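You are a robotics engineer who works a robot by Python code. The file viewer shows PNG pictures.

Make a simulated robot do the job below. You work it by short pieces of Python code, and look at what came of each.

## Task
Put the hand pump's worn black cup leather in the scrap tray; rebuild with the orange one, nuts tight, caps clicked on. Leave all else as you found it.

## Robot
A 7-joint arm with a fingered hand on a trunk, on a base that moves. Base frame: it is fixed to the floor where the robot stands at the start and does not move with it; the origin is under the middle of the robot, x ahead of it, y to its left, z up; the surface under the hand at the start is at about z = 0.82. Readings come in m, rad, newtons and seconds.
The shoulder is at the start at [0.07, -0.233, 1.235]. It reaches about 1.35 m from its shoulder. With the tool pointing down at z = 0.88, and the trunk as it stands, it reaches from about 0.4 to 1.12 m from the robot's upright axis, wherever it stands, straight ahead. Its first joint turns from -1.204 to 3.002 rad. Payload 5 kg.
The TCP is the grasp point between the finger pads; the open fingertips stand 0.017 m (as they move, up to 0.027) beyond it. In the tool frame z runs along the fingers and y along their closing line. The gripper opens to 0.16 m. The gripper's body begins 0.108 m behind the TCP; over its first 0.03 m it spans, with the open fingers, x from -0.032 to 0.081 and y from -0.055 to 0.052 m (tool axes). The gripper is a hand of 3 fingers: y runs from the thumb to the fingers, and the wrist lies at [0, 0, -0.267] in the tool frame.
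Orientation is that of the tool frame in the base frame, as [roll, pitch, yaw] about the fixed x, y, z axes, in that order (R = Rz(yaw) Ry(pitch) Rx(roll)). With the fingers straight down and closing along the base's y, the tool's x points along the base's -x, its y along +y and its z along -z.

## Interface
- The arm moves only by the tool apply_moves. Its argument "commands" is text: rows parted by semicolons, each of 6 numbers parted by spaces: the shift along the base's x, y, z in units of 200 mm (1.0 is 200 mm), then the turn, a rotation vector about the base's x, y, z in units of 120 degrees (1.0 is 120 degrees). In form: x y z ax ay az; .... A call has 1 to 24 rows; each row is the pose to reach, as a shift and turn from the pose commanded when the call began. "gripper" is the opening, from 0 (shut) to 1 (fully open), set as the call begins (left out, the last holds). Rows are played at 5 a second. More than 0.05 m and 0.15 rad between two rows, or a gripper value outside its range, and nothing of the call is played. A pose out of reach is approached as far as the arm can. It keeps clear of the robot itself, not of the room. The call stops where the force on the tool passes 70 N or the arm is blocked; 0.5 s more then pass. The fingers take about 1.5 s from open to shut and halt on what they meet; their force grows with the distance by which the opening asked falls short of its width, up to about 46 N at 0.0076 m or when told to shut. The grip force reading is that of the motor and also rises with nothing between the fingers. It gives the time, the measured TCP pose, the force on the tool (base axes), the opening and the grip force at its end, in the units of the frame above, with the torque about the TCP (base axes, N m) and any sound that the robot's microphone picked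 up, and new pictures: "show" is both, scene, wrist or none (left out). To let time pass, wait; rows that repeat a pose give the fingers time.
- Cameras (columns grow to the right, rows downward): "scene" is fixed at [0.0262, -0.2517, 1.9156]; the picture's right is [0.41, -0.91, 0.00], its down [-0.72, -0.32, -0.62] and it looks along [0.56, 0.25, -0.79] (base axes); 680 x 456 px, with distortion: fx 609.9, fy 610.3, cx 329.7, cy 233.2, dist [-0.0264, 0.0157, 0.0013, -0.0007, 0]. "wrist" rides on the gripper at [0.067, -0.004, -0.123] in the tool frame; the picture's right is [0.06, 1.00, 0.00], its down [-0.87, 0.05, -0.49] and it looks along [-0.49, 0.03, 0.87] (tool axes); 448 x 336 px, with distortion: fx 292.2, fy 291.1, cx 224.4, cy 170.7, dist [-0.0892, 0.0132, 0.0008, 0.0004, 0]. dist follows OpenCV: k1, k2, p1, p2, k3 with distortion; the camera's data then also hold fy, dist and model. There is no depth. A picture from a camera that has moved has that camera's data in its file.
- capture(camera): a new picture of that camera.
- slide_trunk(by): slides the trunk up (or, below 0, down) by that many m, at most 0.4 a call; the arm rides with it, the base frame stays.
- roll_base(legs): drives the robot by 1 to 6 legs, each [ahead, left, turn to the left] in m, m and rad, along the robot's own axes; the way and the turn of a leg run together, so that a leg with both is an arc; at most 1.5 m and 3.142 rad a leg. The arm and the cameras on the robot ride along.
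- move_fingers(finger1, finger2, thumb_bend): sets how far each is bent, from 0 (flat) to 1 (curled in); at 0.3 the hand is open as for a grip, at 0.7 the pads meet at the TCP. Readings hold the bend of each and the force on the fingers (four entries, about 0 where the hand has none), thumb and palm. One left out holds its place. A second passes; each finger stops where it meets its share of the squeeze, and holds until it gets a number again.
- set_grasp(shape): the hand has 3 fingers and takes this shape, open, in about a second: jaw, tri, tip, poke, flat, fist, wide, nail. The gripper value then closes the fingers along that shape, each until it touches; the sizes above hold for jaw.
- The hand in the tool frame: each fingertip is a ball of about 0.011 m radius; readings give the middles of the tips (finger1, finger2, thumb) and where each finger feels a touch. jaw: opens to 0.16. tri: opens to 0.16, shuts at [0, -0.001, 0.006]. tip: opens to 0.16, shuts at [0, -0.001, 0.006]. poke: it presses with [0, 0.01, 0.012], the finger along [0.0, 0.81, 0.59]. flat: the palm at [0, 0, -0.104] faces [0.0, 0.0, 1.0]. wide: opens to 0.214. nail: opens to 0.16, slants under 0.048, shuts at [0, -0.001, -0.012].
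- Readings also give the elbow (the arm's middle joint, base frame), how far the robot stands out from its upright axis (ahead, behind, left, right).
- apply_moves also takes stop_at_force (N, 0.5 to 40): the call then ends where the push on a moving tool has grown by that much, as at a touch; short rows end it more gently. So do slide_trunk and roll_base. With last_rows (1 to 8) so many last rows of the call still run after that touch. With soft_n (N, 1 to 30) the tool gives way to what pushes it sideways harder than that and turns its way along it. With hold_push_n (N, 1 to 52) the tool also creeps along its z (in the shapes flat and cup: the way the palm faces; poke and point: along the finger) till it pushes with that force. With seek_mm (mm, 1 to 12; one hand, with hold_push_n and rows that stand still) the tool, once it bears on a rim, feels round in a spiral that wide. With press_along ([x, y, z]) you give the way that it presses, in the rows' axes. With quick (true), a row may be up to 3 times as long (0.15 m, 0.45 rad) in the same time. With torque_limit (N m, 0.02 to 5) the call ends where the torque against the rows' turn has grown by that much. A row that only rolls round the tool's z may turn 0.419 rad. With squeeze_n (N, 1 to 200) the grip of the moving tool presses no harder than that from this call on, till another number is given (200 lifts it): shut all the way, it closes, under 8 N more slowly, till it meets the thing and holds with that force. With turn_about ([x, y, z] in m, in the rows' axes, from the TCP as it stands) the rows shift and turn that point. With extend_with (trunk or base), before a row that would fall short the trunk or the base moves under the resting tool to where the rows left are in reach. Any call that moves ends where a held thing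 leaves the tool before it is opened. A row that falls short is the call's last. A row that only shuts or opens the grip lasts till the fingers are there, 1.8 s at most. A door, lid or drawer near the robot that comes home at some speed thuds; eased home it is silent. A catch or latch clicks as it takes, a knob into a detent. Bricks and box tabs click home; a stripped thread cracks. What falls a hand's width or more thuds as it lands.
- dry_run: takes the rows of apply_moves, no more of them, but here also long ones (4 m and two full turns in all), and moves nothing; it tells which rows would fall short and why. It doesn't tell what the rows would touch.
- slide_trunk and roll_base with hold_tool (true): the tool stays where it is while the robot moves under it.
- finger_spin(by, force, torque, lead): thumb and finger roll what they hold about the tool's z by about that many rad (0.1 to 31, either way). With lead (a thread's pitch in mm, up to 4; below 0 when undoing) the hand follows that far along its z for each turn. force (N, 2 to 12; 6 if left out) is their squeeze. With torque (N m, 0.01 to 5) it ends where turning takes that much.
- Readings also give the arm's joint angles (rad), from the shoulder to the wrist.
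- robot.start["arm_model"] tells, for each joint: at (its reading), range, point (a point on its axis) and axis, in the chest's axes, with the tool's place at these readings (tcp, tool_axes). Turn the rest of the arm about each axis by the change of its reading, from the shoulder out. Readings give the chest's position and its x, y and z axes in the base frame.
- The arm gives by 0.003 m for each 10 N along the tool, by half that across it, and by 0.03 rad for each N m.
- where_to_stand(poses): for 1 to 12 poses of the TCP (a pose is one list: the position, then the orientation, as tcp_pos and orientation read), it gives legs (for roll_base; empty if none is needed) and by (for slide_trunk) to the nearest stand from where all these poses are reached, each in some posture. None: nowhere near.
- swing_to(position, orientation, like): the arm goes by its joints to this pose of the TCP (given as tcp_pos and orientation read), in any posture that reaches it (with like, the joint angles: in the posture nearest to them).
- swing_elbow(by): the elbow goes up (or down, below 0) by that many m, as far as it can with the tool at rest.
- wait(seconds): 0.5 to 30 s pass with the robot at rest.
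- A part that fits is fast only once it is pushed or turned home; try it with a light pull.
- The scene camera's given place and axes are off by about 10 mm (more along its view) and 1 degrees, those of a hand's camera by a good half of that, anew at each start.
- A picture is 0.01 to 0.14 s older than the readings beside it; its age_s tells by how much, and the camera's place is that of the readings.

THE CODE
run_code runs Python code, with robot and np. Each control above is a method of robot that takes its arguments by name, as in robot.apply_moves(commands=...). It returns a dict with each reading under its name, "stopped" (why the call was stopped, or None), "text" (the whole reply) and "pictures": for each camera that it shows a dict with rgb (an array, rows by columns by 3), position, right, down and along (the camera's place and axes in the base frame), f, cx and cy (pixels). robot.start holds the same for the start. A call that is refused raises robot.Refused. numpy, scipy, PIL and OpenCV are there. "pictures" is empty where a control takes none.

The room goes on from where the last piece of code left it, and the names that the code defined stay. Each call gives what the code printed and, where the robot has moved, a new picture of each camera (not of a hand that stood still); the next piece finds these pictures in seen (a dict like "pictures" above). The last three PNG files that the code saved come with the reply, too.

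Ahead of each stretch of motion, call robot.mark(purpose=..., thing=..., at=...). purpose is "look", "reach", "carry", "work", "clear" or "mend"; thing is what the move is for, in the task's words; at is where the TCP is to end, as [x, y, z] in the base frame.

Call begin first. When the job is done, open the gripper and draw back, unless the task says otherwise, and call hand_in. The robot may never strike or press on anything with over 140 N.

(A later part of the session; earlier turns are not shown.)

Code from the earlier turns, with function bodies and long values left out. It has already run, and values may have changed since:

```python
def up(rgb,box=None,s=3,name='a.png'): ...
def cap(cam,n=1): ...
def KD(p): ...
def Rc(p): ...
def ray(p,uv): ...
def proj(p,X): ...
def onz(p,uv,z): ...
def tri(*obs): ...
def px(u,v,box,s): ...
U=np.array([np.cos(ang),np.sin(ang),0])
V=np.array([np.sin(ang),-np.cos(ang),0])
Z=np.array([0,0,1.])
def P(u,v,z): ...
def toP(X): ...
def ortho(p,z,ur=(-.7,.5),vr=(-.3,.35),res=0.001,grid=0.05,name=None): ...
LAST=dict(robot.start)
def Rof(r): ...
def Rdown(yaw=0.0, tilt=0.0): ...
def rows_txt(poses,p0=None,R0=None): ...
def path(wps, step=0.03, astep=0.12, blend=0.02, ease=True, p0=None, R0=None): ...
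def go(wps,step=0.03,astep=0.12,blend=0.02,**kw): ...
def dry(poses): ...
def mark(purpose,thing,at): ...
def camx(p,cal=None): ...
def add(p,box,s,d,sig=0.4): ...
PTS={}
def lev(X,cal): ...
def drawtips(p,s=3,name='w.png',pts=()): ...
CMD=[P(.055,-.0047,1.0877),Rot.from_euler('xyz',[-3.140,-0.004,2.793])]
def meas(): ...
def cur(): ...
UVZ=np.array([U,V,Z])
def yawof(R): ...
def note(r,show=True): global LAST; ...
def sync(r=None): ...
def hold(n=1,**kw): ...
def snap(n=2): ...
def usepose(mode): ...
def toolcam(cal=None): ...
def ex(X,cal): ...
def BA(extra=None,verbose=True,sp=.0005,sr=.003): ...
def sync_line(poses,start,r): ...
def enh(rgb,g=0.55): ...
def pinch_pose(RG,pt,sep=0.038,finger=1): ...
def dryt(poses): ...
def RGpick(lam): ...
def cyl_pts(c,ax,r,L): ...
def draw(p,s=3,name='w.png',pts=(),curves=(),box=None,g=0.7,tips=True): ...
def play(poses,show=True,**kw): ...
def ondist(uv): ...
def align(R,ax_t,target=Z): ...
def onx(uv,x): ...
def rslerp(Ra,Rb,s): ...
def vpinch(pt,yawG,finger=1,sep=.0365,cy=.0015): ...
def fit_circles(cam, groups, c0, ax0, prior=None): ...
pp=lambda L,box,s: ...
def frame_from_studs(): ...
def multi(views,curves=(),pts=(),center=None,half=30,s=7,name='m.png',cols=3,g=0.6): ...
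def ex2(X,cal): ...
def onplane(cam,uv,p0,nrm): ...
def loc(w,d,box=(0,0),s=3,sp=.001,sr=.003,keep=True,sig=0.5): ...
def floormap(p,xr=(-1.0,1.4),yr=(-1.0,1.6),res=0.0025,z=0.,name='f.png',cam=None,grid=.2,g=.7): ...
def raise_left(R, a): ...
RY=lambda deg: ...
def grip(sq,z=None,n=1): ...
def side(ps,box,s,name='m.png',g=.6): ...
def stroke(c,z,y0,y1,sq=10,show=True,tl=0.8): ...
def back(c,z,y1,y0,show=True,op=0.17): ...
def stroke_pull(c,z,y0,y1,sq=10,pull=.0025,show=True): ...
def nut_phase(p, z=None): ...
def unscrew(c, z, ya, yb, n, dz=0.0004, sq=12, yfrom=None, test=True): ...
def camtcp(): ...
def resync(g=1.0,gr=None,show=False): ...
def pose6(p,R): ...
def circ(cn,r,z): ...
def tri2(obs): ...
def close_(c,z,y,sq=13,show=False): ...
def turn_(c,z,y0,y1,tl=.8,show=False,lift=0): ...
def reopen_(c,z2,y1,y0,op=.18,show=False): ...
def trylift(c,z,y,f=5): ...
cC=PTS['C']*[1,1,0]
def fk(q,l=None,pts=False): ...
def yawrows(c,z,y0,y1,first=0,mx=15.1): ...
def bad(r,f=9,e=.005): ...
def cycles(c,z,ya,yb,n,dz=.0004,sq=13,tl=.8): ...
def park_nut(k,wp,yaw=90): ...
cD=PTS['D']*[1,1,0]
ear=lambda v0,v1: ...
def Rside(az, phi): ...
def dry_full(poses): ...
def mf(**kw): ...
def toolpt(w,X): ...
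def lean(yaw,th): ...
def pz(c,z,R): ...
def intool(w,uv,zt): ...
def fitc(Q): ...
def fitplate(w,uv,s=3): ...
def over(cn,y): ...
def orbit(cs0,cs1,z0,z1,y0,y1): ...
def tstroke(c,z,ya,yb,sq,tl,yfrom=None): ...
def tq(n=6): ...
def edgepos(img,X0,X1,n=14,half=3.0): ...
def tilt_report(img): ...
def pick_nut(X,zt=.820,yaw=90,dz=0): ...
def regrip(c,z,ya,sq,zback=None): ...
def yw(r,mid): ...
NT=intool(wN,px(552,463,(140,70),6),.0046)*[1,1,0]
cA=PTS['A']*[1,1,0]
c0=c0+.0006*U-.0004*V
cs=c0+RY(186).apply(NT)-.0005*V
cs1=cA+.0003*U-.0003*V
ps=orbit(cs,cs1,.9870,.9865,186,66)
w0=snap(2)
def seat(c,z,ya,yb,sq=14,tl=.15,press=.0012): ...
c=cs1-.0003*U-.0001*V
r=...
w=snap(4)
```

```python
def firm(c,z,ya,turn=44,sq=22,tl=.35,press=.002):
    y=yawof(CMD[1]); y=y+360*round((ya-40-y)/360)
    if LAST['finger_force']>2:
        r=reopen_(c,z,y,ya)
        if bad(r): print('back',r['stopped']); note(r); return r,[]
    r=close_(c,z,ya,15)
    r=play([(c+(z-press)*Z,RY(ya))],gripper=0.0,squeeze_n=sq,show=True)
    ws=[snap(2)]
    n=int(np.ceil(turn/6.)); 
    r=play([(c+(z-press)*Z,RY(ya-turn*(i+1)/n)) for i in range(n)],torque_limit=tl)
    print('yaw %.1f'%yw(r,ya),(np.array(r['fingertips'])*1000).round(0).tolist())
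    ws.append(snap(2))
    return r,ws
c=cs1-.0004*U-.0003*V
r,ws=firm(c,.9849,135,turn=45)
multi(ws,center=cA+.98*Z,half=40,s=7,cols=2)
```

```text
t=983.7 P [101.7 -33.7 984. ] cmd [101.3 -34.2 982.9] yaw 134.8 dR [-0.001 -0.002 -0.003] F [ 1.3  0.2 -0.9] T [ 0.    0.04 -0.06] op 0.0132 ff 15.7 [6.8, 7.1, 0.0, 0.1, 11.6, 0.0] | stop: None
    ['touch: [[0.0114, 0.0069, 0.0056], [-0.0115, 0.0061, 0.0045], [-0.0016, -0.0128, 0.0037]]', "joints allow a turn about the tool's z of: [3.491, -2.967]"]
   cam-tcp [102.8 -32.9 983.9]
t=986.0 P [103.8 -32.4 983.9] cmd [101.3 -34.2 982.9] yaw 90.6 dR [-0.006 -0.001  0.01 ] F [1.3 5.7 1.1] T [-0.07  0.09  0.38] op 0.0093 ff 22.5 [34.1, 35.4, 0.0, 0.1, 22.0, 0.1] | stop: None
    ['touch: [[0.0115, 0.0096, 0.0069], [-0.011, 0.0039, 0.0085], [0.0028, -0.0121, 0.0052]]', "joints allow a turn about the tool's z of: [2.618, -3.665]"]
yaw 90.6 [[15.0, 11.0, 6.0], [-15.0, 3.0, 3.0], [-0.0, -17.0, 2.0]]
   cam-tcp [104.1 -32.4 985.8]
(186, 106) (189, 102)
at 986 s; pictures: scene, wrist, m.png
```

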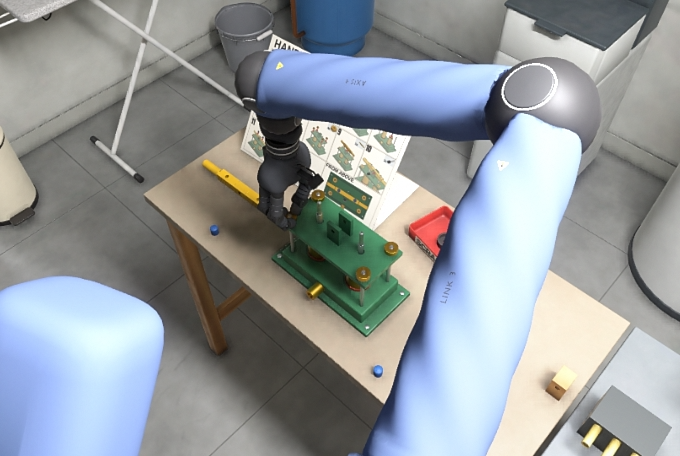

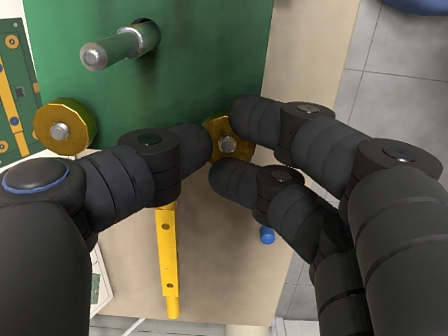

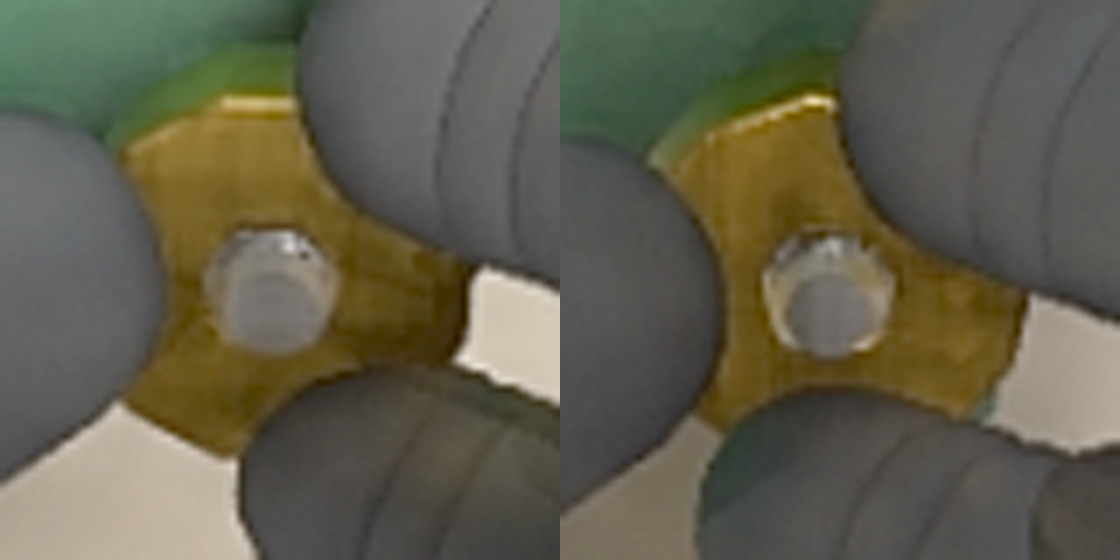

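```python
cc=cC+.0008*U
ps=path([(c+1.02*Z,RY(90)),(P(.075,-.055,1.05),RY(88)),(P(-.07,-.055,1.05),RY(78)),(cc+1.02*Z,RY(75)),(cc+.998*Z,RY(75))],step=.028,astep=.13,blend=.016)
print(len(ps),dry_full(ps))
mark('clear','nut',c+1.02*Z)
r=play([(c+.9845*Z,RY(90.6))],gripper=.2)
mark('reach','nut',cc+.985*Z)
r=play(ps)
w=snap(4); w['tcp'],w['R']=w['cmd']
draw(w,4,'w.png',[PTS['C'],PTS['D'],PTS['sNR']],[circ(cC,.014,.981)],(100,40,350,240))
tilt_report(cap('scene',12))
```

```text
12 every row is in reach
t=986.6 P [104.9 -33.2 985.3] cmd [101.3 -34.2 984.5] yaw 90.7 dR [-0.006  0.004  0.002] F [ 1.8 -0.1  0.7] T [ 0.01 -0.04 -0.04] op 0.0238 ff 0.0 [0.0, 1.2, 0.1, 0.0, 0.0, 0.0] | stop: None
    ['touch: [-, [-0.0077, 0.0087, 0.0066], -]', "joints allow a turn about the tool's z of: [2.618, -3.665]"]
t=989.4 P [-94.  -34.3 997.6] cmd [-94.6 -33.6 998. ] yaw 75.3 dR [-0.004  0.003  0.005] F [ 0.2 -1.2  0.1] T [ 0.02 -0.02 -0.01] op 0.0315 ff 0.0 [0.0, 0.0, 0.1, 0.1, 0.1, 0.1] | stop: None
    ["joints allow a turn about the tool's z of: [2.269, -3.665]"]
   cam-tcp [-93.  -32.1 998.1]
left edge near A: 0.82 px vs start, 0.18 vs placed
left edge near B: 0.87 px vs start, 0.27 vs placed
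right edge near C: 0.87 px vs start, 0.85 vs placed
front edge near A: 1.10 px vs start, 1.00 vs placed
ear top: -0.11 px vs start, -0.11 vs placed
at 989 s; pictures: scene, wrist, w.png
```

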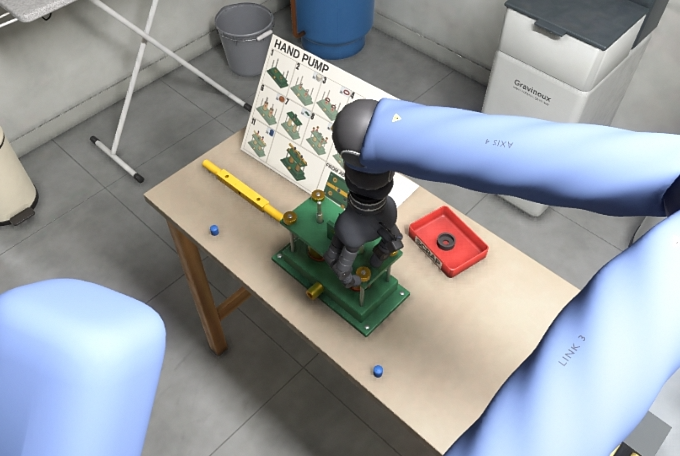

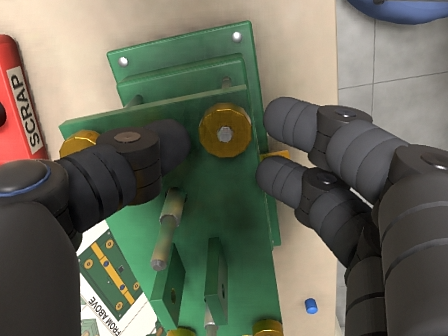

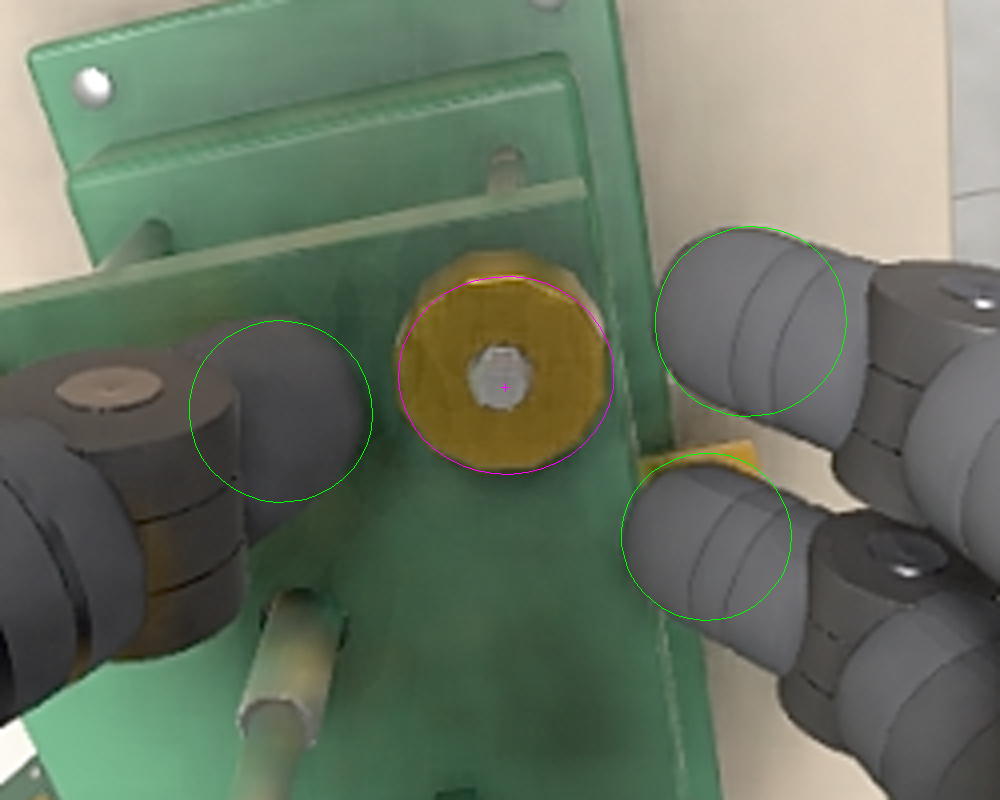

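```python
c=cc+.0005*V-.0002*U
mark('reach','nut',c+.9853*Z)
r=play([(c+z*Z,RY(75)) for z in (.992,.9875,.9854)],gripper=.18)
mark('work','nut',c+.9833*Z)
r,ws=firm(c,.9853,75,turn=44,tl=.33)
multi(ws,center=cC+.98*Z,half=40,s=7,cols=2)
```

```text
t=990.4 P [-94.4 -32.6 985.5] cmd [-94.8 -33.1 985.4] yaw 75.4 dR [-0.004  0.003  0.007] F [-0.4 -0.1  1. ] T [ 0.    0.03 -0.04] op 0.0282 ff 0.0 [0.0, 0.0, 0.0, 0.0, 0.0, 0.0] | stop: None
    ["joints allow a turn about the tool's z of: [2.269, -3.665]"]
t=992.4 P [-94.8 -32.5 984. ] cmd [-94.8 -33.1 983.3] yaw 75.2 dR [-0.003  0.003  0.004] F [0.9 2.1 2.3] T [-0.    0.02 -0.07] op 0.0159 ff 22.4 [9.5, 8.1, 0.1, 0.1, 17.9, 0.0] | stop: None
    ['touch: [[0.0112, 0.01, 0.0064], [-0.0086, 0.0098, 0.0052], [-0.001, -0.0127, 0.005]]', "joints allow a turn about the tool's z of: [2.269, -3.665]"]
   cam-tcp [-93.5 -32.5 985.2]
t=994.5 P [-95.5 -31.9 982.9] cmd [-94.8 -33.1 983.3] yaw 31.0 dR [-0.004 -0.002  0.001] F [-1.8  5.6  0. ] T [-0.02  0.07  0.01] op 0.0113 ff 22.1 [19.5, 18.9, 0.0, 0.1, 18.0, 0.1] | stop: None
    ['touch: [[0.0122, 0.0117, 0.0048], [-0.0099, 0.0095, 0.0081], [0.0005, -0.0109, 0.004]]', "joints allow a turn about the tool's z of: [1.571, -4.538]"]
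yaw 31.0 [[15.0, 12.0, 6.0], [-15.0, 6.0, 3.0], [0.0, -16.0, 3.0]]
   cam-tcp [-94.9 -30.5 984.6]
(188, 105) (188, 105)
at 994 s; pictures: scene, wrist, m.png
```

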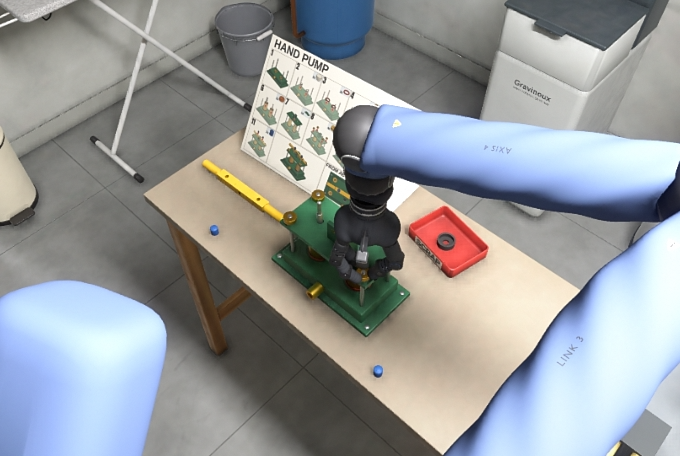

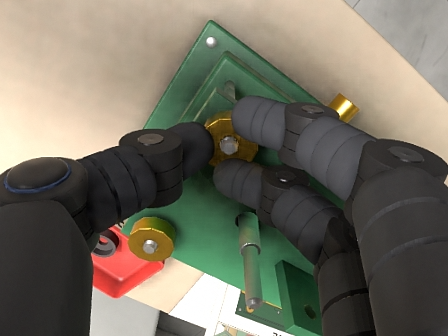

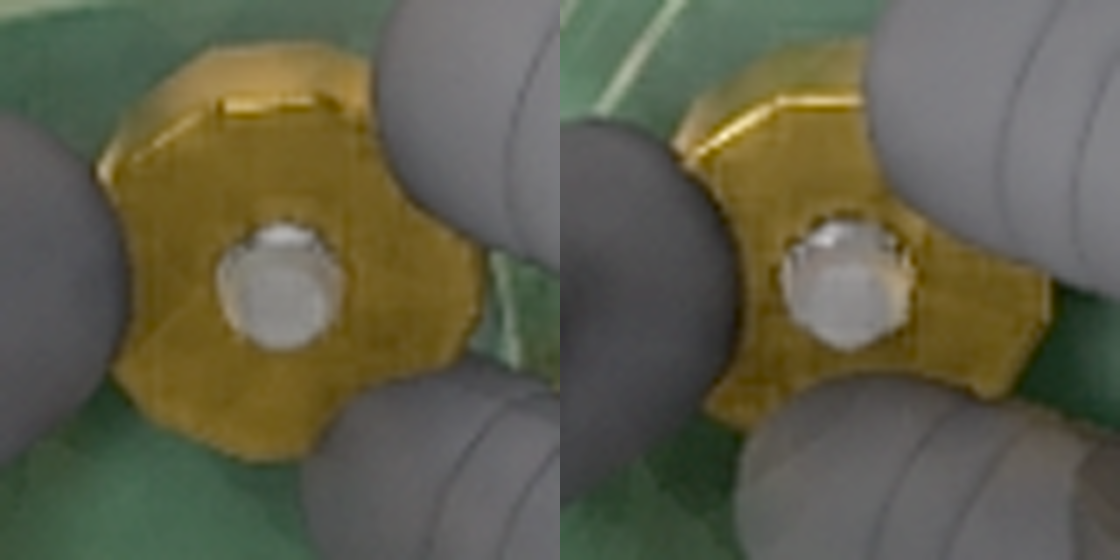

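```python
c=c+.0006*V-.0002*U
r=play([(c+.9833*Z,RY(y)) for y in (25,19,13,7,1,-5)],torque_limit=.3)
print('yaw %.1f'%yw(r,30),(np.array(r['fingertips'])*1000).round(0).tolist())
ws.append(snap(2))
multi(ws,center=cC+.98*Z,half=40,s=6,cols=3)
```

```text
t=996.4 P [-95.3 -31.9 984.6] cmd [-95.  -32.5 983.3] yaw -4.5 dR [ 0.    -0.005  0.008] F [-7.5 -0.4  3.9] T [-0.08 -0.12  0.23] op 0.0108 ff 22.3 [21.9, 19.5, 0.0, 0.1, 20.7, 0.1] | stop: None
    ['touch: [[0.0113, 0.0107, 0.0063], [-0.0108, 0.0004, 0.0069], [0.0016, -0.011, 0.0054]]', "joints allow a turn about the tool's z of: [0.873, -5.061]"]
yaw -4.5 [[16.0, 13.0, 6.0], [-14.0, 2.0, 2.0], [0.0, -16.0, 3.0]]
   cam-tcp [-95.4 -30.5 986.4]
(188, 105) (188, 105) (186, 102)
at 996 s; pictures: scene, wrist, m.png
```

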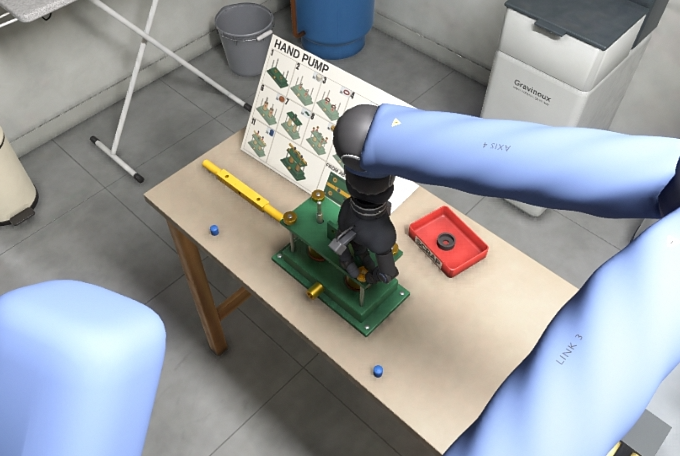

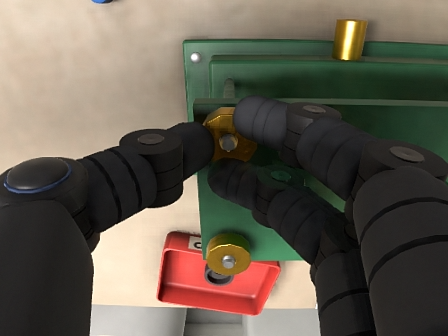

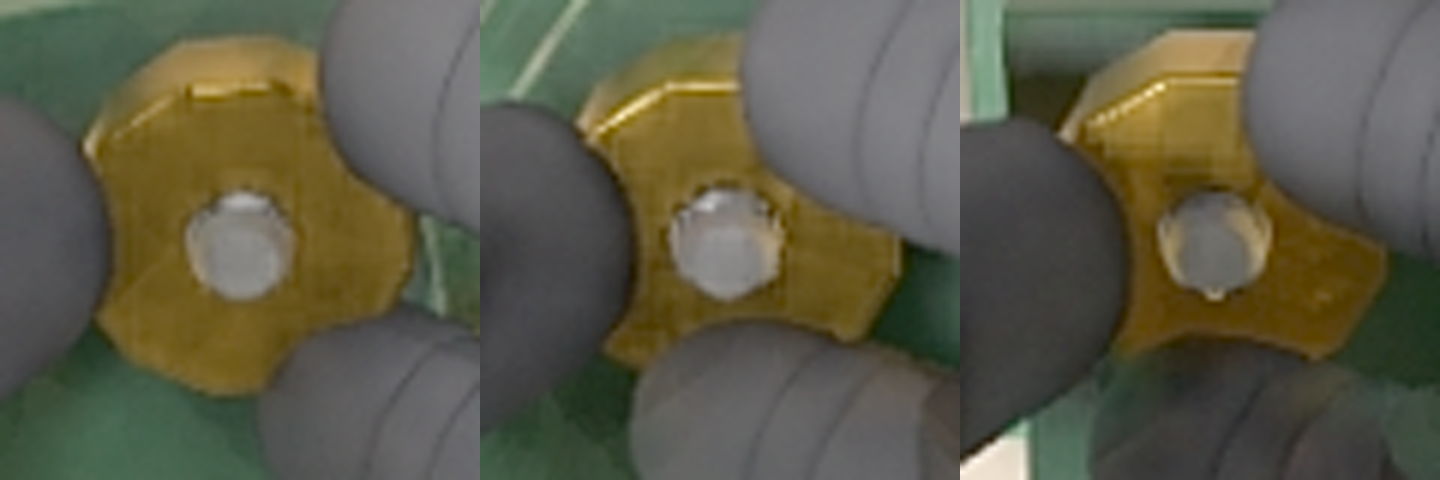

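```python
c=cC+.0004*U+.0009*V
r,ws=firm(c,.9852,65,turn=44,tl=.35)
multi(ws,center=cC+.98*Z,half=40,s=7,cols=2)
```

```text
t=1002.2 P [-94.5 -31.6 983. ] cmd [-95.  -32.7 983.2] yaw 64.7 dR [ 0.002 -0.006 -0.005] F [-1.7  0.4 -0.2] T [ 0.02 -0.01 -0.08] op 0.016 ff 22.2 [9.5, 5.9, 0.1, 0.0, 15.7, 0.1] | stop: None
    ['touch: [[0.0119, 0.0103, 0.0056], [-0.0114, 0.0088, 0.004], [-0.0012, -0.0112, 0.0038]]', "joints allow a turn about the tool's z of: [2.094, -3.84]"]
   cam-tcp [-92.9 -30.2 984.7]
t=1004.6 P [-95.9 -33.4 984.3] cmd [-95.  -32.7 983.2] yaw 21.4 dR [ 0.003 -0.001  0.007] F [-4.6  1.3  0.9] T [ 0.03 -0.04  0.24] op 0.0102 ff 21.8 [22.8, 12.9, 0.0, 0.0, 22.3, 0.1] | stop: None
    ['touch: [[0.0121, 0.0086, 0.0052], [-0.0101, 0.0078, 0.0062], [0.0015, -0.0127, 0.0039]]', "joints allow a turn about the tool's z of: [1.396, -4.712]"]
yaw 21.4 [[14.0, 11.0, 5.0], [-15.0, 8.0, 4.0], [1.0, -17.0, 2.0]]
   cam-tcp [-94.1 -31.2 983.8]
(189, 104) (187, 106)
at 1005 s; pictures: scene, wrist, m.png
```

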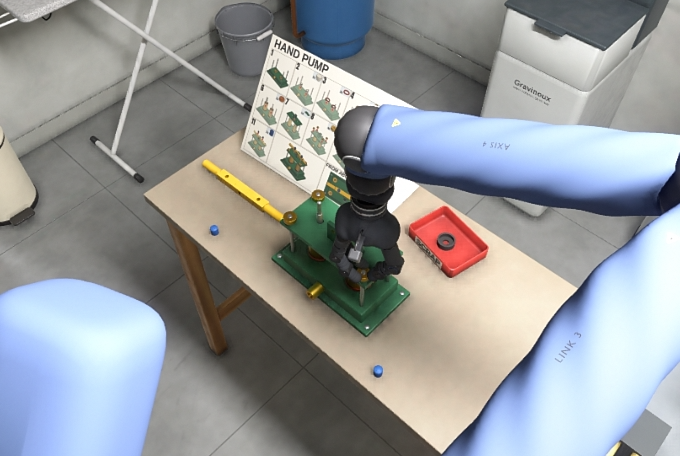

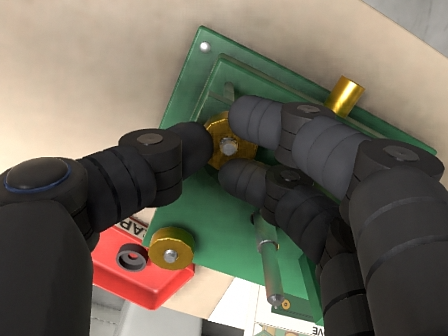

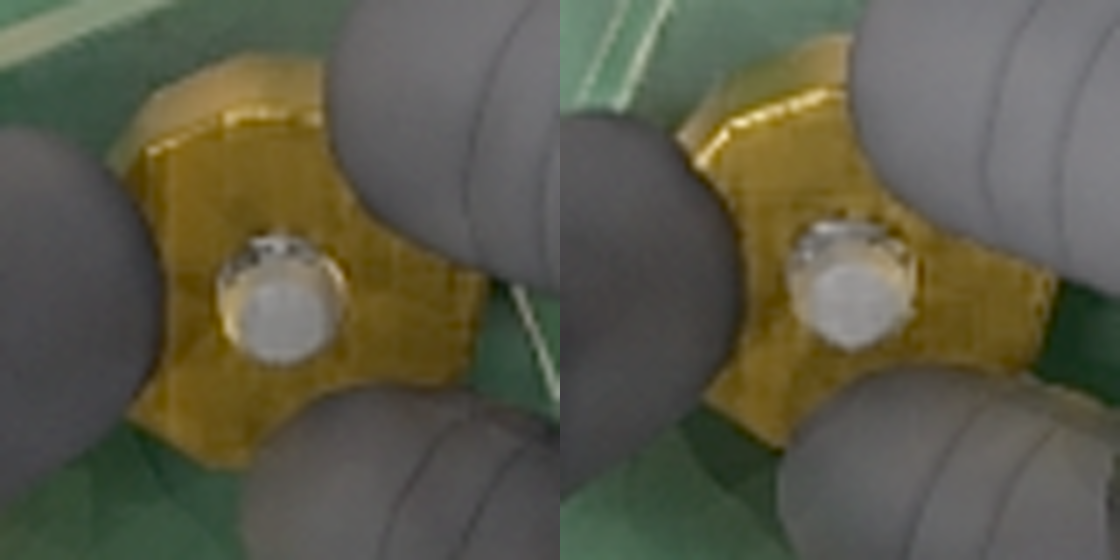

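```python
c=c-.0005*U
r=play([(c+.9830*Z,RY(y)) for y in (16,11,7)],torque_limit=.3)
print('yaw %.1f'%yw(r,30),(np.array(r['fingertips'])*1000).round(0).tolist())
ws.append(snap(2))
multi(ws[1:],center=cC+.98*Z,half=40,s=7,cols=2)
```

```text
t=1005.5 P [-96.1 -33.8 984.4] cmd [-95.5 -32.7 983. ] yaw 7.7 dR [-0.001 -0.005  0.013] F [-6.1 -1.3  0.1] T [ 0.06 -0.    0.24] op 0.0104 ff 21.9 [24.4, 13.0, 0.0, 0.0, 23.0, 0.0] | stop: None
    ['touch: [[0.0122, 0.0087, 0.0043], [-0.0102, 0.0079, 0.0069], [0.0021, -0.0116, 0.0042]]', "joints allow a turn about the tool's z of: [1.222, -4.887]"]
yaw 7.7 [[14.0, 11.0, 5.0], [-15.0, 8.0, 4.0], [0.0, -17.0, 4.0]]
   cam-tcp [-95.3 -32.5 985. ]
(187, 106) (187, 106)
at 1005 s; pictures: scene, wrist, m.png
```

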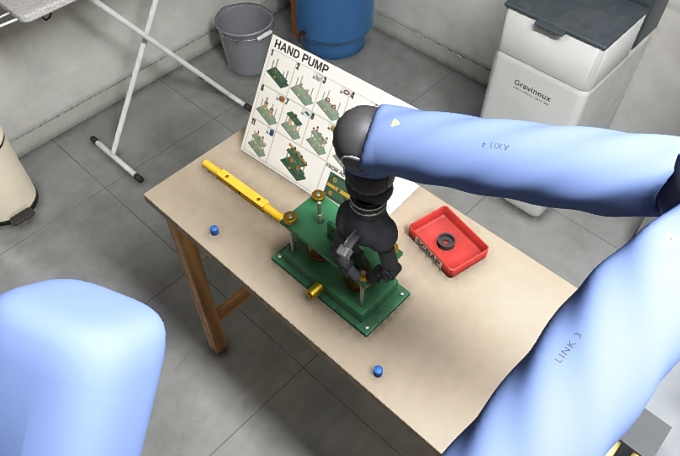

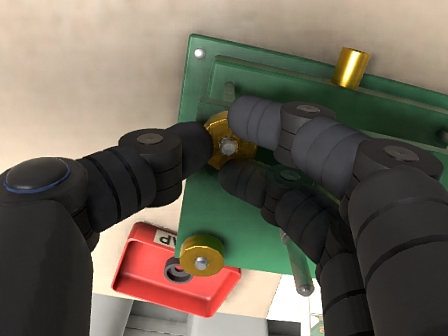

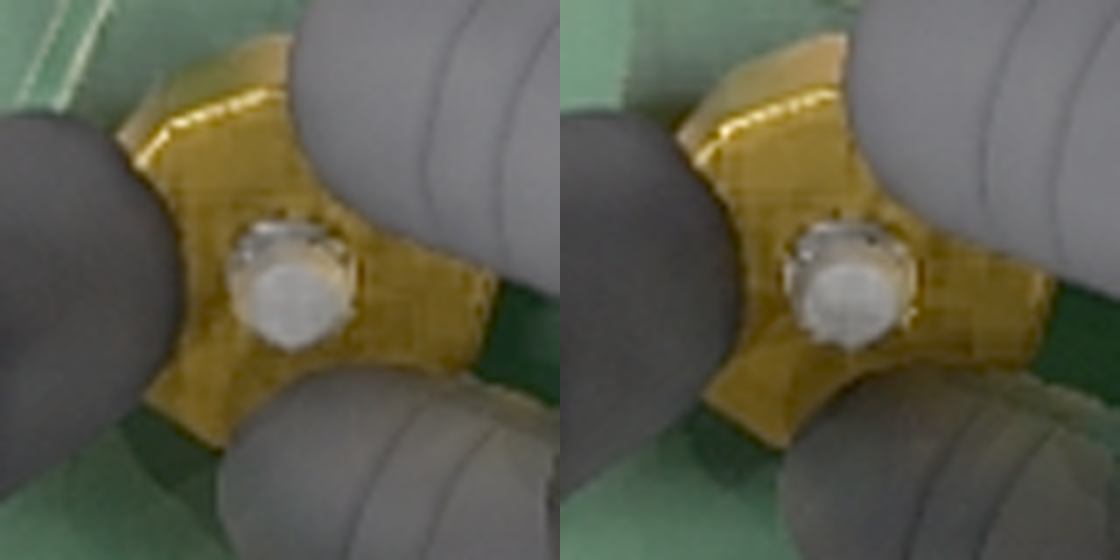

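```python
c=c-.0006*U-.0002*V
r=play([(c+.9830*Z,RY(y)) for y in (2,-3,-8)],torque_limit=.25)
print('yaw %.1f'%yw(r,30),(np.array(r['fingertips'])*1000).round(0).tolist())
ws.append(snap(2))
multi(ws[2:],center=cC+.98*Z,half=40,s=7,cols=2)
tilt_report(cap('scene',12))
```

```text
t=1006.4 P [-96.5 -33.4 983.4] cmd [-96.1 -32.9 983. ] yaw -7.6 dR [ 0.006 -0.005  0.007] F [-6.4 -1.   0.9] T [ 0.08 -0.04  0.36] op 0.0103 ff 22.3 [25.1, 11.7, 0.0, 0.1, 25.0, 0.0] | stop: None
    ['touch: [[0.0114, 0.0084, 0.0049], [-0.0115, 0.0081, 0.0056], [0.0023, -0.0121, 0.0036]]', "joints allow a turn about the tool's z of: [0.873, -5.236]"]
yaw -7.6 [[15.0, 11.0, 5.0], [-14.0, 8.0, 5.0], [0.0, -17.0, 4.0]]
   cam-tcp [-95.  -31.9 985.8]
(187, 106) (188, 106) 
left edge near A: 0.92 px vs start, 0.28 vs placed
left edge near B: 0.99 px vs start, 0.40 vs placed
right edge near C: 2.45 px vs start, 2.44 vs placed
front edge near A: 1.10 px vs start, 1.01 vs placed
ear top: 2.02 px vs start, 2.02 vs placed
at 1006 s; pictures: scene, wrist, m.png
```

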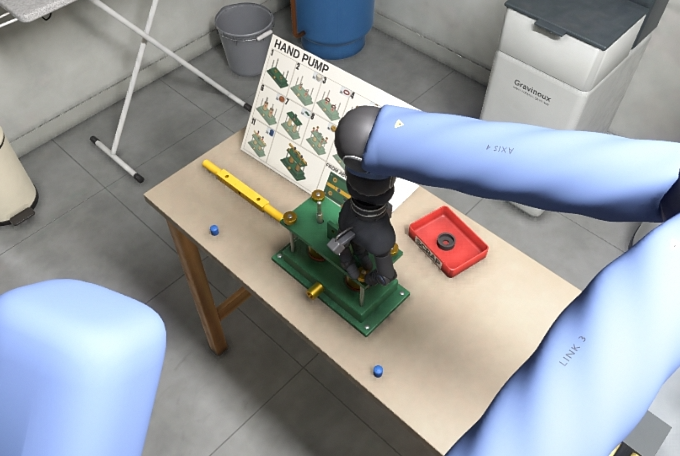

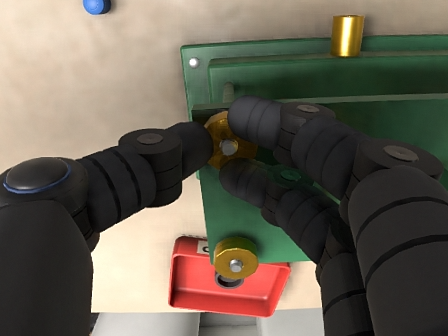

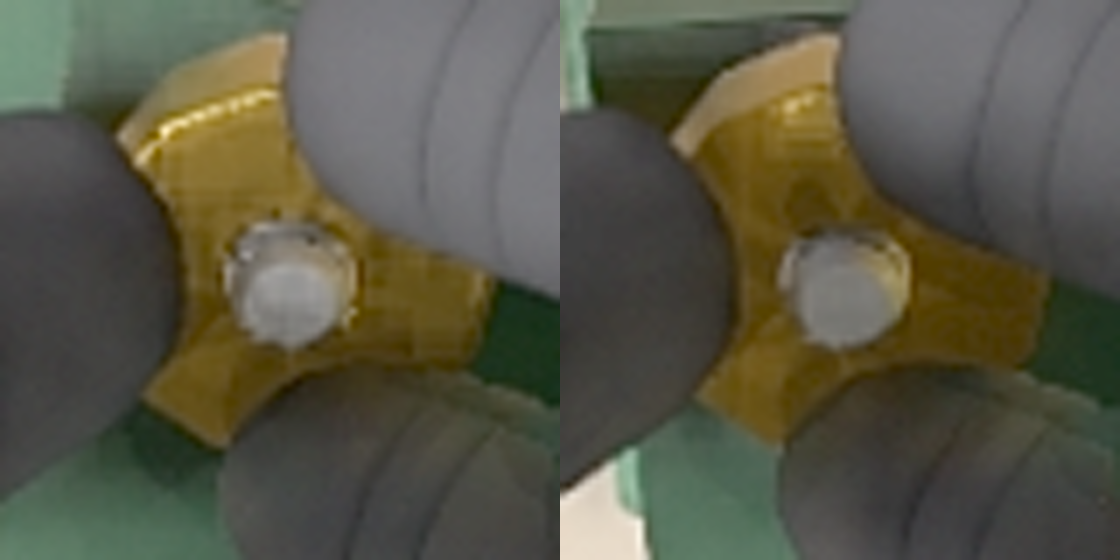

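```python
cd=cD+.0009*U
ps=path([(c+1.022*Z,RY(8)),(P(-.102,-.01,1.048),RY(60)),(P(-.102,.035,1.048),RY(112)),(cd+1.02*Z,RY(150)),(cd+.998*Z,RY(158))],step=.028,astep=.145,blend=.012)
print(len(ps),dry_full(ps[:24]))
mark('clear','nut',c+1.022*Z)
r=play([(c+.984*Z,RY(-7))]*2,gripper=.2)
mark('reach','nut',cd+.985*Z)
r=play(ps)
w=snap(4); w['tcp'],w['R']=w['cmd']
draw(w,4,'w.png',[PTS['C'],PTS['D'],PTS['sNR']],[circ(cD,.014,.981)],(100,40,350,240))
tilt_report(cap('scene',12))
```

```text
22 every row is in reach
t=1007.2 P [-93.6 -33.4 985.1] cmd [-96.1 -32.9 984. ] yaw -7.0 dR [ 0.002  0.002 -0.   ] F [-0.4 -0.3  2.2] T [-0.06  0.04  0.04] op 0.0326 ff 0.0 [0.0, 0.0, 0.0, 0.0, 0.1, 0.0] | stop: None
    ["joints allow a turn about the tool's z of: [0.873, -5.236]"]
t=1012.4 P [-93.7  46.6 998.6] cmd [-94.8  46.7 998. ] yaw 158.1 dR [0.    0.002 0.001] F [-0.   0.5  0.6] T [-0.04  0.   -0.03] op 0.0312 ff 0.0 [0.0, 0.0, 0.0, 0.0, 0.0, 0.1] | stop: None
    ["joints allow a turn about the tool's z of: [4.014, -2.094]"]
   cam-tcp [-93.2  47.6 999.6]
left edge near A: 1.01 px vs start, 0.38 vs placed
left edge near B: 0.98 px vs start, 0.39 vs placed
right edge near C: 0.86 px vs start, 0.85 vs placed
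front edge near A: 0.68 px vs start, 0.58 vs placed
ear top: -0.17 px vs start, -0.17 vs placed
at 1012 s; pictures: scene, wrist, w.png
```

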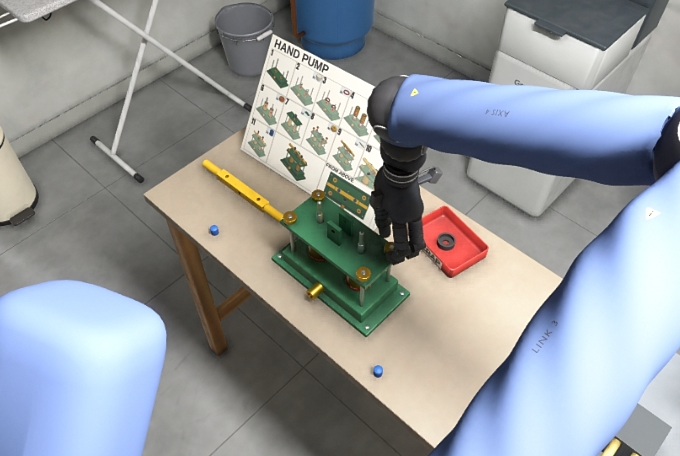

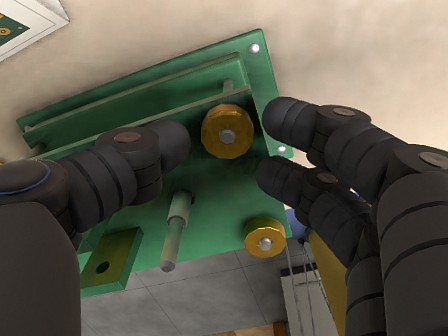

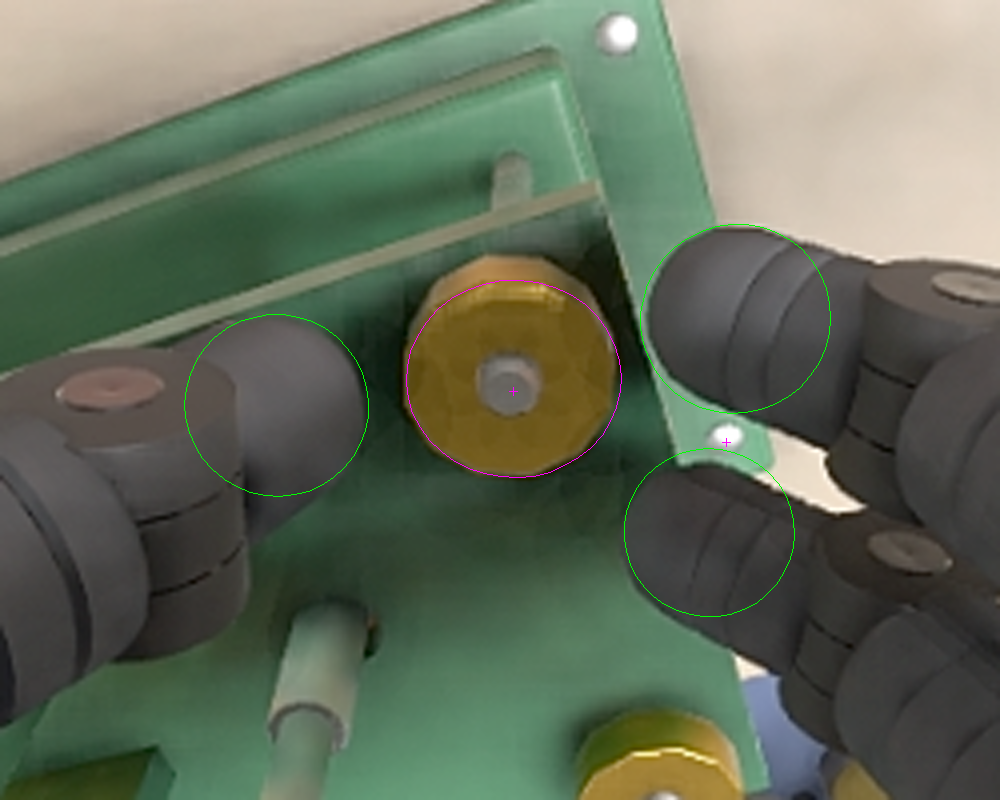

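```python
c=cd.copy()
r=play([(c+z*Z,RY(158)) for z in (.992,.9875,.9852)],gripper=.18)
mark('work','nut',c+.9833*Z)
r,ws=firm(c,.9851,158,turn=45,tl=.35)
multi(ws,center=cD+.98*Z,half=40,s=7,cols=2)
```

```text
t=1013.3 P [-94.7  47.1 985.7] cmd [-94.8  46.7 985.2] yaw 158.1 dR [0.002 0.003 0.001] F [ 0.4 -0.6  0.2] T [-0.01 -0.02 -0.01] op 0.0291 ff 0.0 [0.0, 0.0, 0.1, 0.0, 0.1, 0.0] | stop: None
    ["joints allow a turn about the tool's z of: [4.014, -2.094]"]
t=1015.2 P [-94.8  47.7 984.4] cmd [-94.8  46.7 983.1] yaw 158.1 dR [0.    0.002 0.001] F [1.5 0.8 2.3] T [0.02 0.03 0.02] op 0.0174 ff 22.3 [8.4, 9.8, 0.0, 0.0, 18.8, 0.0] | stop: None
    ['touch: [[0.0088, 0.01, 0.0047], [-0.0105, 0.0106, 0.0046], [0.0015, -0.0119, 0.0045]]', "joints allow a turn about the tool's z of: [4.014, -2.094]"]
   cam-tcp [-93.   47.3 986.4]
t=1017.2 P [-94.6  47.8 983.9] cmd [-94.8  46.7 983.1] yaw 113.1 dR [-0.008  0.     0.002] F [-2.2  2.3  3.3] T [-0.02 -0.02  0.06] op 0.0172 ff 22.1 [10.6, 10.8, 0.0, 0.1, 19.8, 0.0] | stop: None
    ['touch: [[0.0085, 0.0105, 0.0054], [-0.0098, 0.0098, 0.0052], [0.001, -0.0107, 0.0043]]', "joints allow a turn about the tool's z of: [3.142, -2.967]"]
yaw 113.1 [[15.0, 15.0, 4.0], [-14.0, 16.0, 5.0], [0.0, -19.0, 4.0]]
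   cam-tcp [-93.4  47.2 985. ]
(188, 107) (189, 105)
at 1018 s; pictures: scene, wrist, m.png
```

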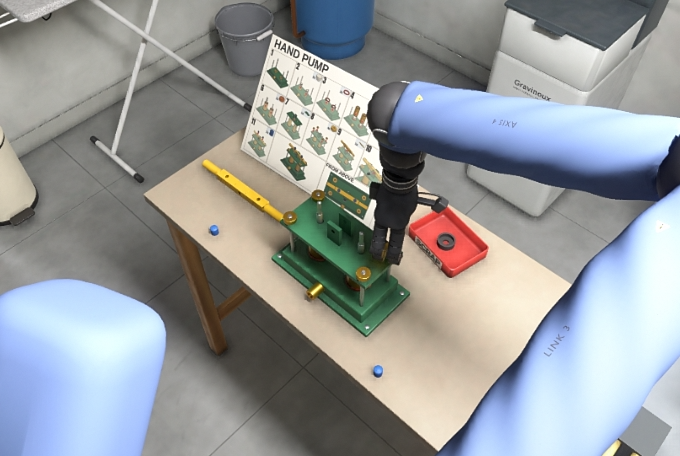

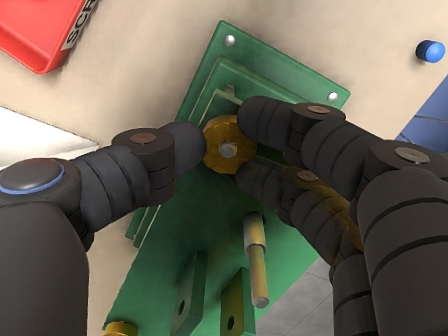

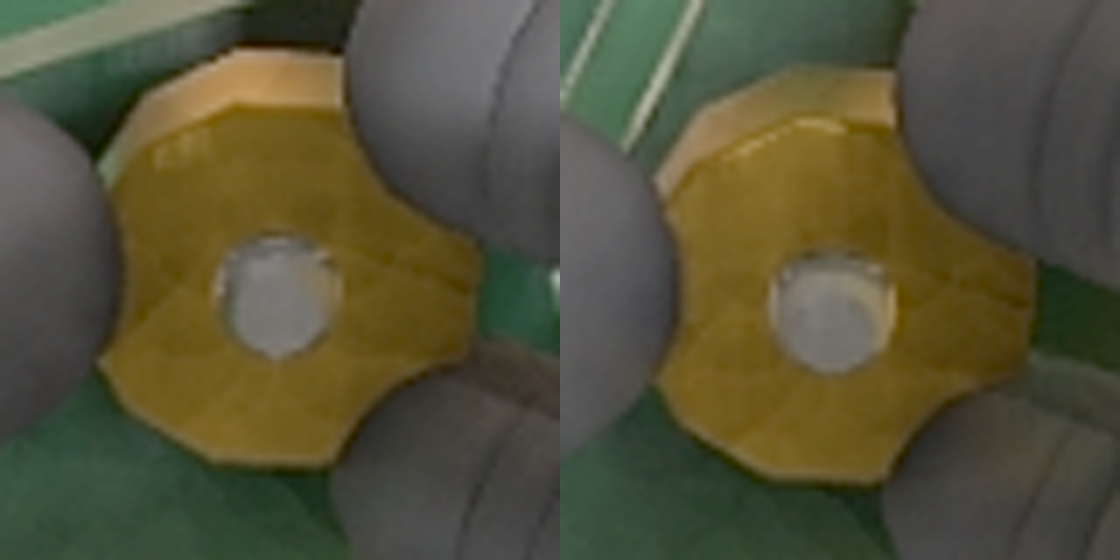

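```python
r=play([(c+.9838*Z,RY(y)) for y in (105,96,87,80)],torque_limit=.2)
print(r['ft_torque'],(np.array(r['fingertips'])*1000).round(0).tolist())
if not bad(r):
  for i in range(2):
    r=seat(c,.9850,200,80,sq=15,press=.0014)
    if bad(r): break
w=snap(4); w['tcp'],w['R']=w['cmd']
draw(w,6,'w.png',[PTS['D']],[],(160,80,320,210))
tilt_report(cap('scene',12))
```

```text
t=1018.7 P [-96.3  47.4 983.1] cmd [-94.8  46.7 983.8] yaw 80.0 dR [-0.003 -0.002 -0.   ] F [-5.7  1.9  2.1] T [-0.01 -0.05  0.14] op 0.0176 ff 22.0 [12.5, 9.6, 0.0, 0.0, 21.0, 0.0] | stop: None
    ['touch: [[0.0092, 0.0097, 0.0054], [-0.0102, 0.01, 0.0051], [0.0009, -0.0118, 0.0041]]', "joints allow a turn about the tool's z of: [2.618, -3.491]"]
[-0.05, 0.01, 0.14] [[15.0, 15.0, 4.0], [-14.0, 16.0, 5.0], [0.0, -19.0, 4.0]]
z 985.6 yaw 108.3 F [0.3 3.8 5.3] Tz -0.13 op 0.0079 [13.6, 15.4, 0.1, 0.0, 11.5, 0.0] [[14.0, -2.0, 1.0], [-15.0, 16.0, 7.0], [-0.0, -13.0, 2.0]] t 1027.3 stopped in row 10: the torque grew by the amount asked; the commanded pose is now the measured one
   cam-tcp [-94.2  50.9 987.4]
left edge near A: 1.01 px vs start, 0.37 vs placed
left edge near B: 0.92 px vs start, 0.33 vs placed
right edge near C: 0.23 px vs start, 0.22 vs placed
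front edge near A: 0.65 px vs start, 0.55 vs placed
ear top: -0.31 px vs start, -0.31 vs placed
at 1027 s; pictures: scene, wrist, w.png
```

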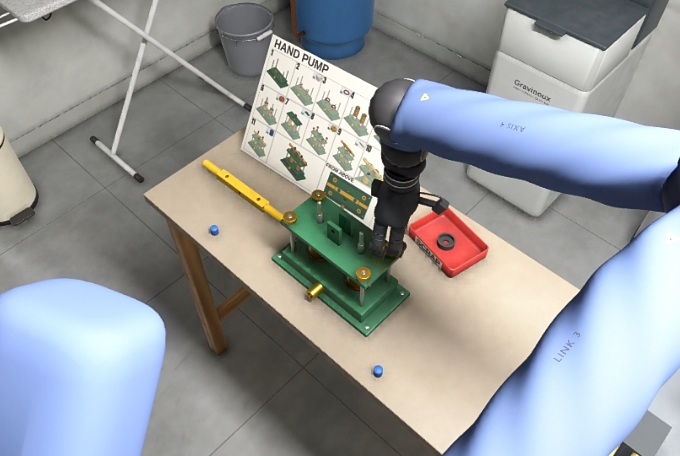

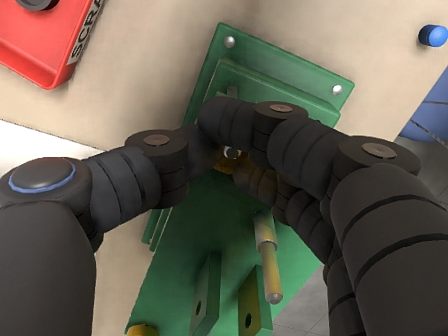

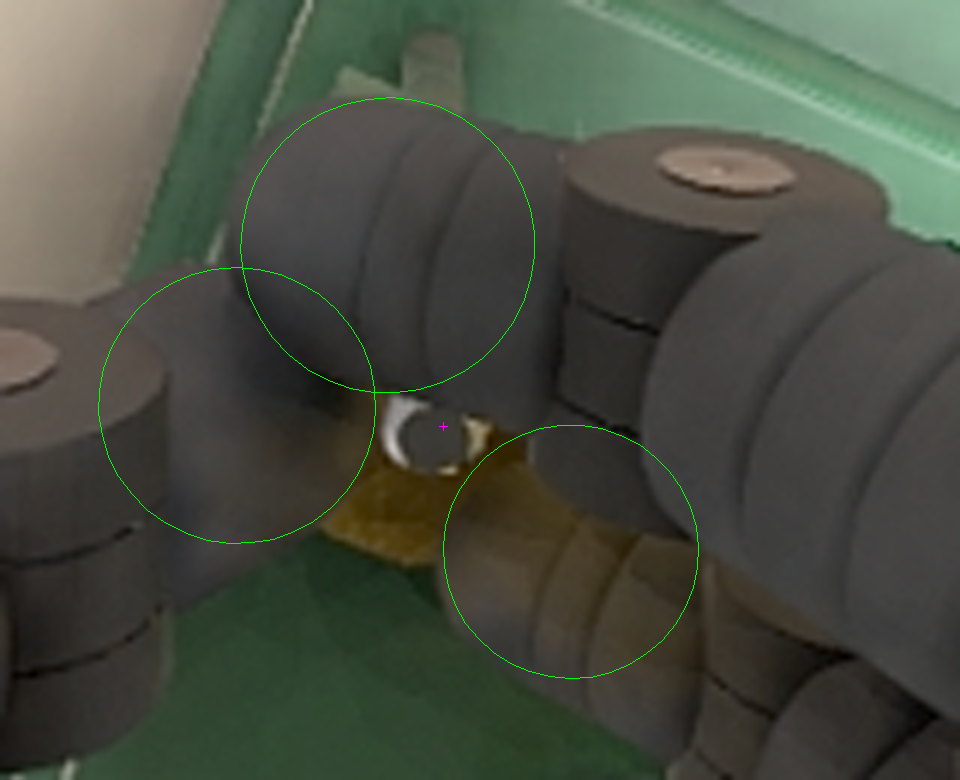

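```python
c=cD+.0006*U+.0003*V
r,ws=firm(c,.9850,158,turn=45,tl=.35)
multi(ws,center=cD+.98*Z,half=40,s=7,cols=2)
```

```text
t=1032.8 P [-95.6  47.1 983.4] cmd [-95.1  47.  983. ] yaw 158.3 dR [ 0.002 -0.001  0.005] F [1.4 0.9 1.2] T [-0.01  0.04  0.03] op 0.0103 ff 21.9 [12.4, 12.3, 0.0, 0.0, 18.8, 0.1] | stop: None
    ['touch: [[0.012, 0.0052, 0.0045], [-0.0127, 0.0074, 0.0039], [-0.0006, -0.0129, 0.0042]]', "joints allow a turn about the tool's z of: [4.014, -2.094]"]
   cam-tcp [-95.5  47.7 983.9]
t=1036.3 P [-95.2  50.6 989.3] cmd [-95.2  50.6 989.3] yaw 118.3 dR [0. 0. 0.] F [-2.3 -1.5  3.9] T [-0.05 -0.04  0.03] op 0.0063 ff 21.6 [0.0, 13.3, 0.0, 0.0, 21.7, 0.0] | stop: stopped in row 8: the torque grew by the amount asked; the commanded pose is now the measured one
    ['touch: [-, [-0.0124, 0.0131, 0.0105], [0.0001, -0.0096, 0.0109]]', "joints allow a turn about the tool's z of: [3.316, -2.793]", 'stopped in row 8: the torque grew by the amount asked; the commanded pose is now the measured one']
yaw 118.3 [[15.0, -4.0, 1.0], [-15.0, 16.0, 8.0], [-1.0, -9.0, -0.0]]
   cam-tcp [-94.7  50.6 990.7]
(186, 107) (193, 105)
at 1036 s; pictures: scene, wrist, m.png
```

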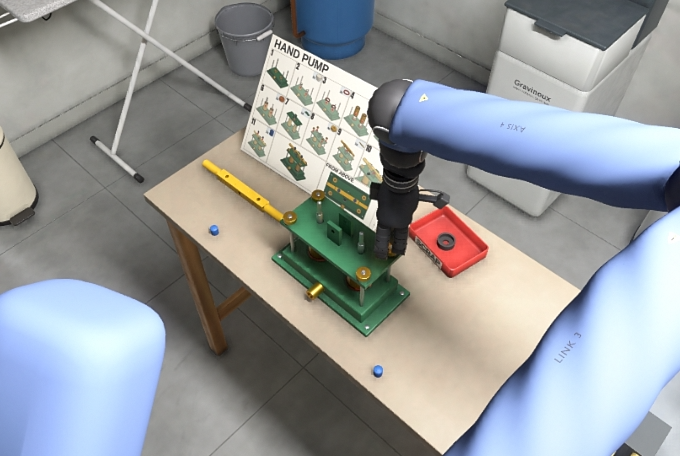

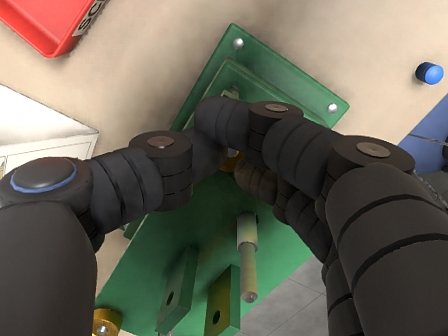

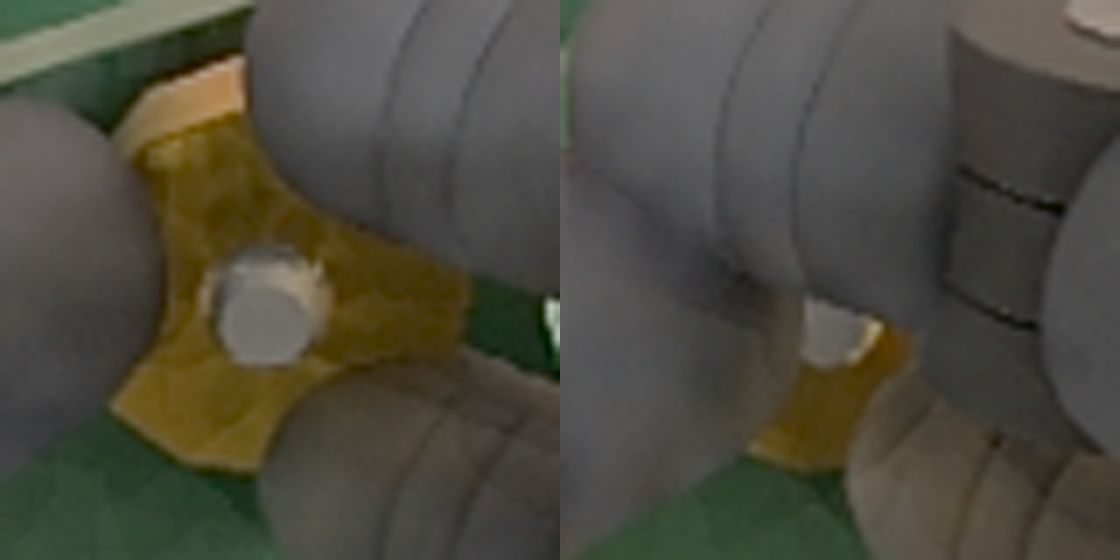

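```python
c=cD+.0008*U+.0001*V
mark('mend','nut',c+.9833*Z)
r=play([cur()],gripper=.18,show=False)
r=play([(c+.9875*Z,RY(122))]+yawrows(c,.9852,122,180))
r,ws=firm(c,.9848,180,turn=15,sq=20,tl=.35)
multi(ws,center=cD+.98*Z,half=40,s=7,cols=2)
```

```text
Traceback (most recent call last):
  File "code226", line 4, in <module>
    r=play([(c+.9875*Z,RY(122))]+yawrows(c,.9852,122,180))
  File "code23", line 6, in play
    r=robot.apply_moves(commands=rows_txt(ch),**kw)
Refused: row 2 steps farther than a row can; nothing moved
at 1038 s; pictures: scene, wrist
```

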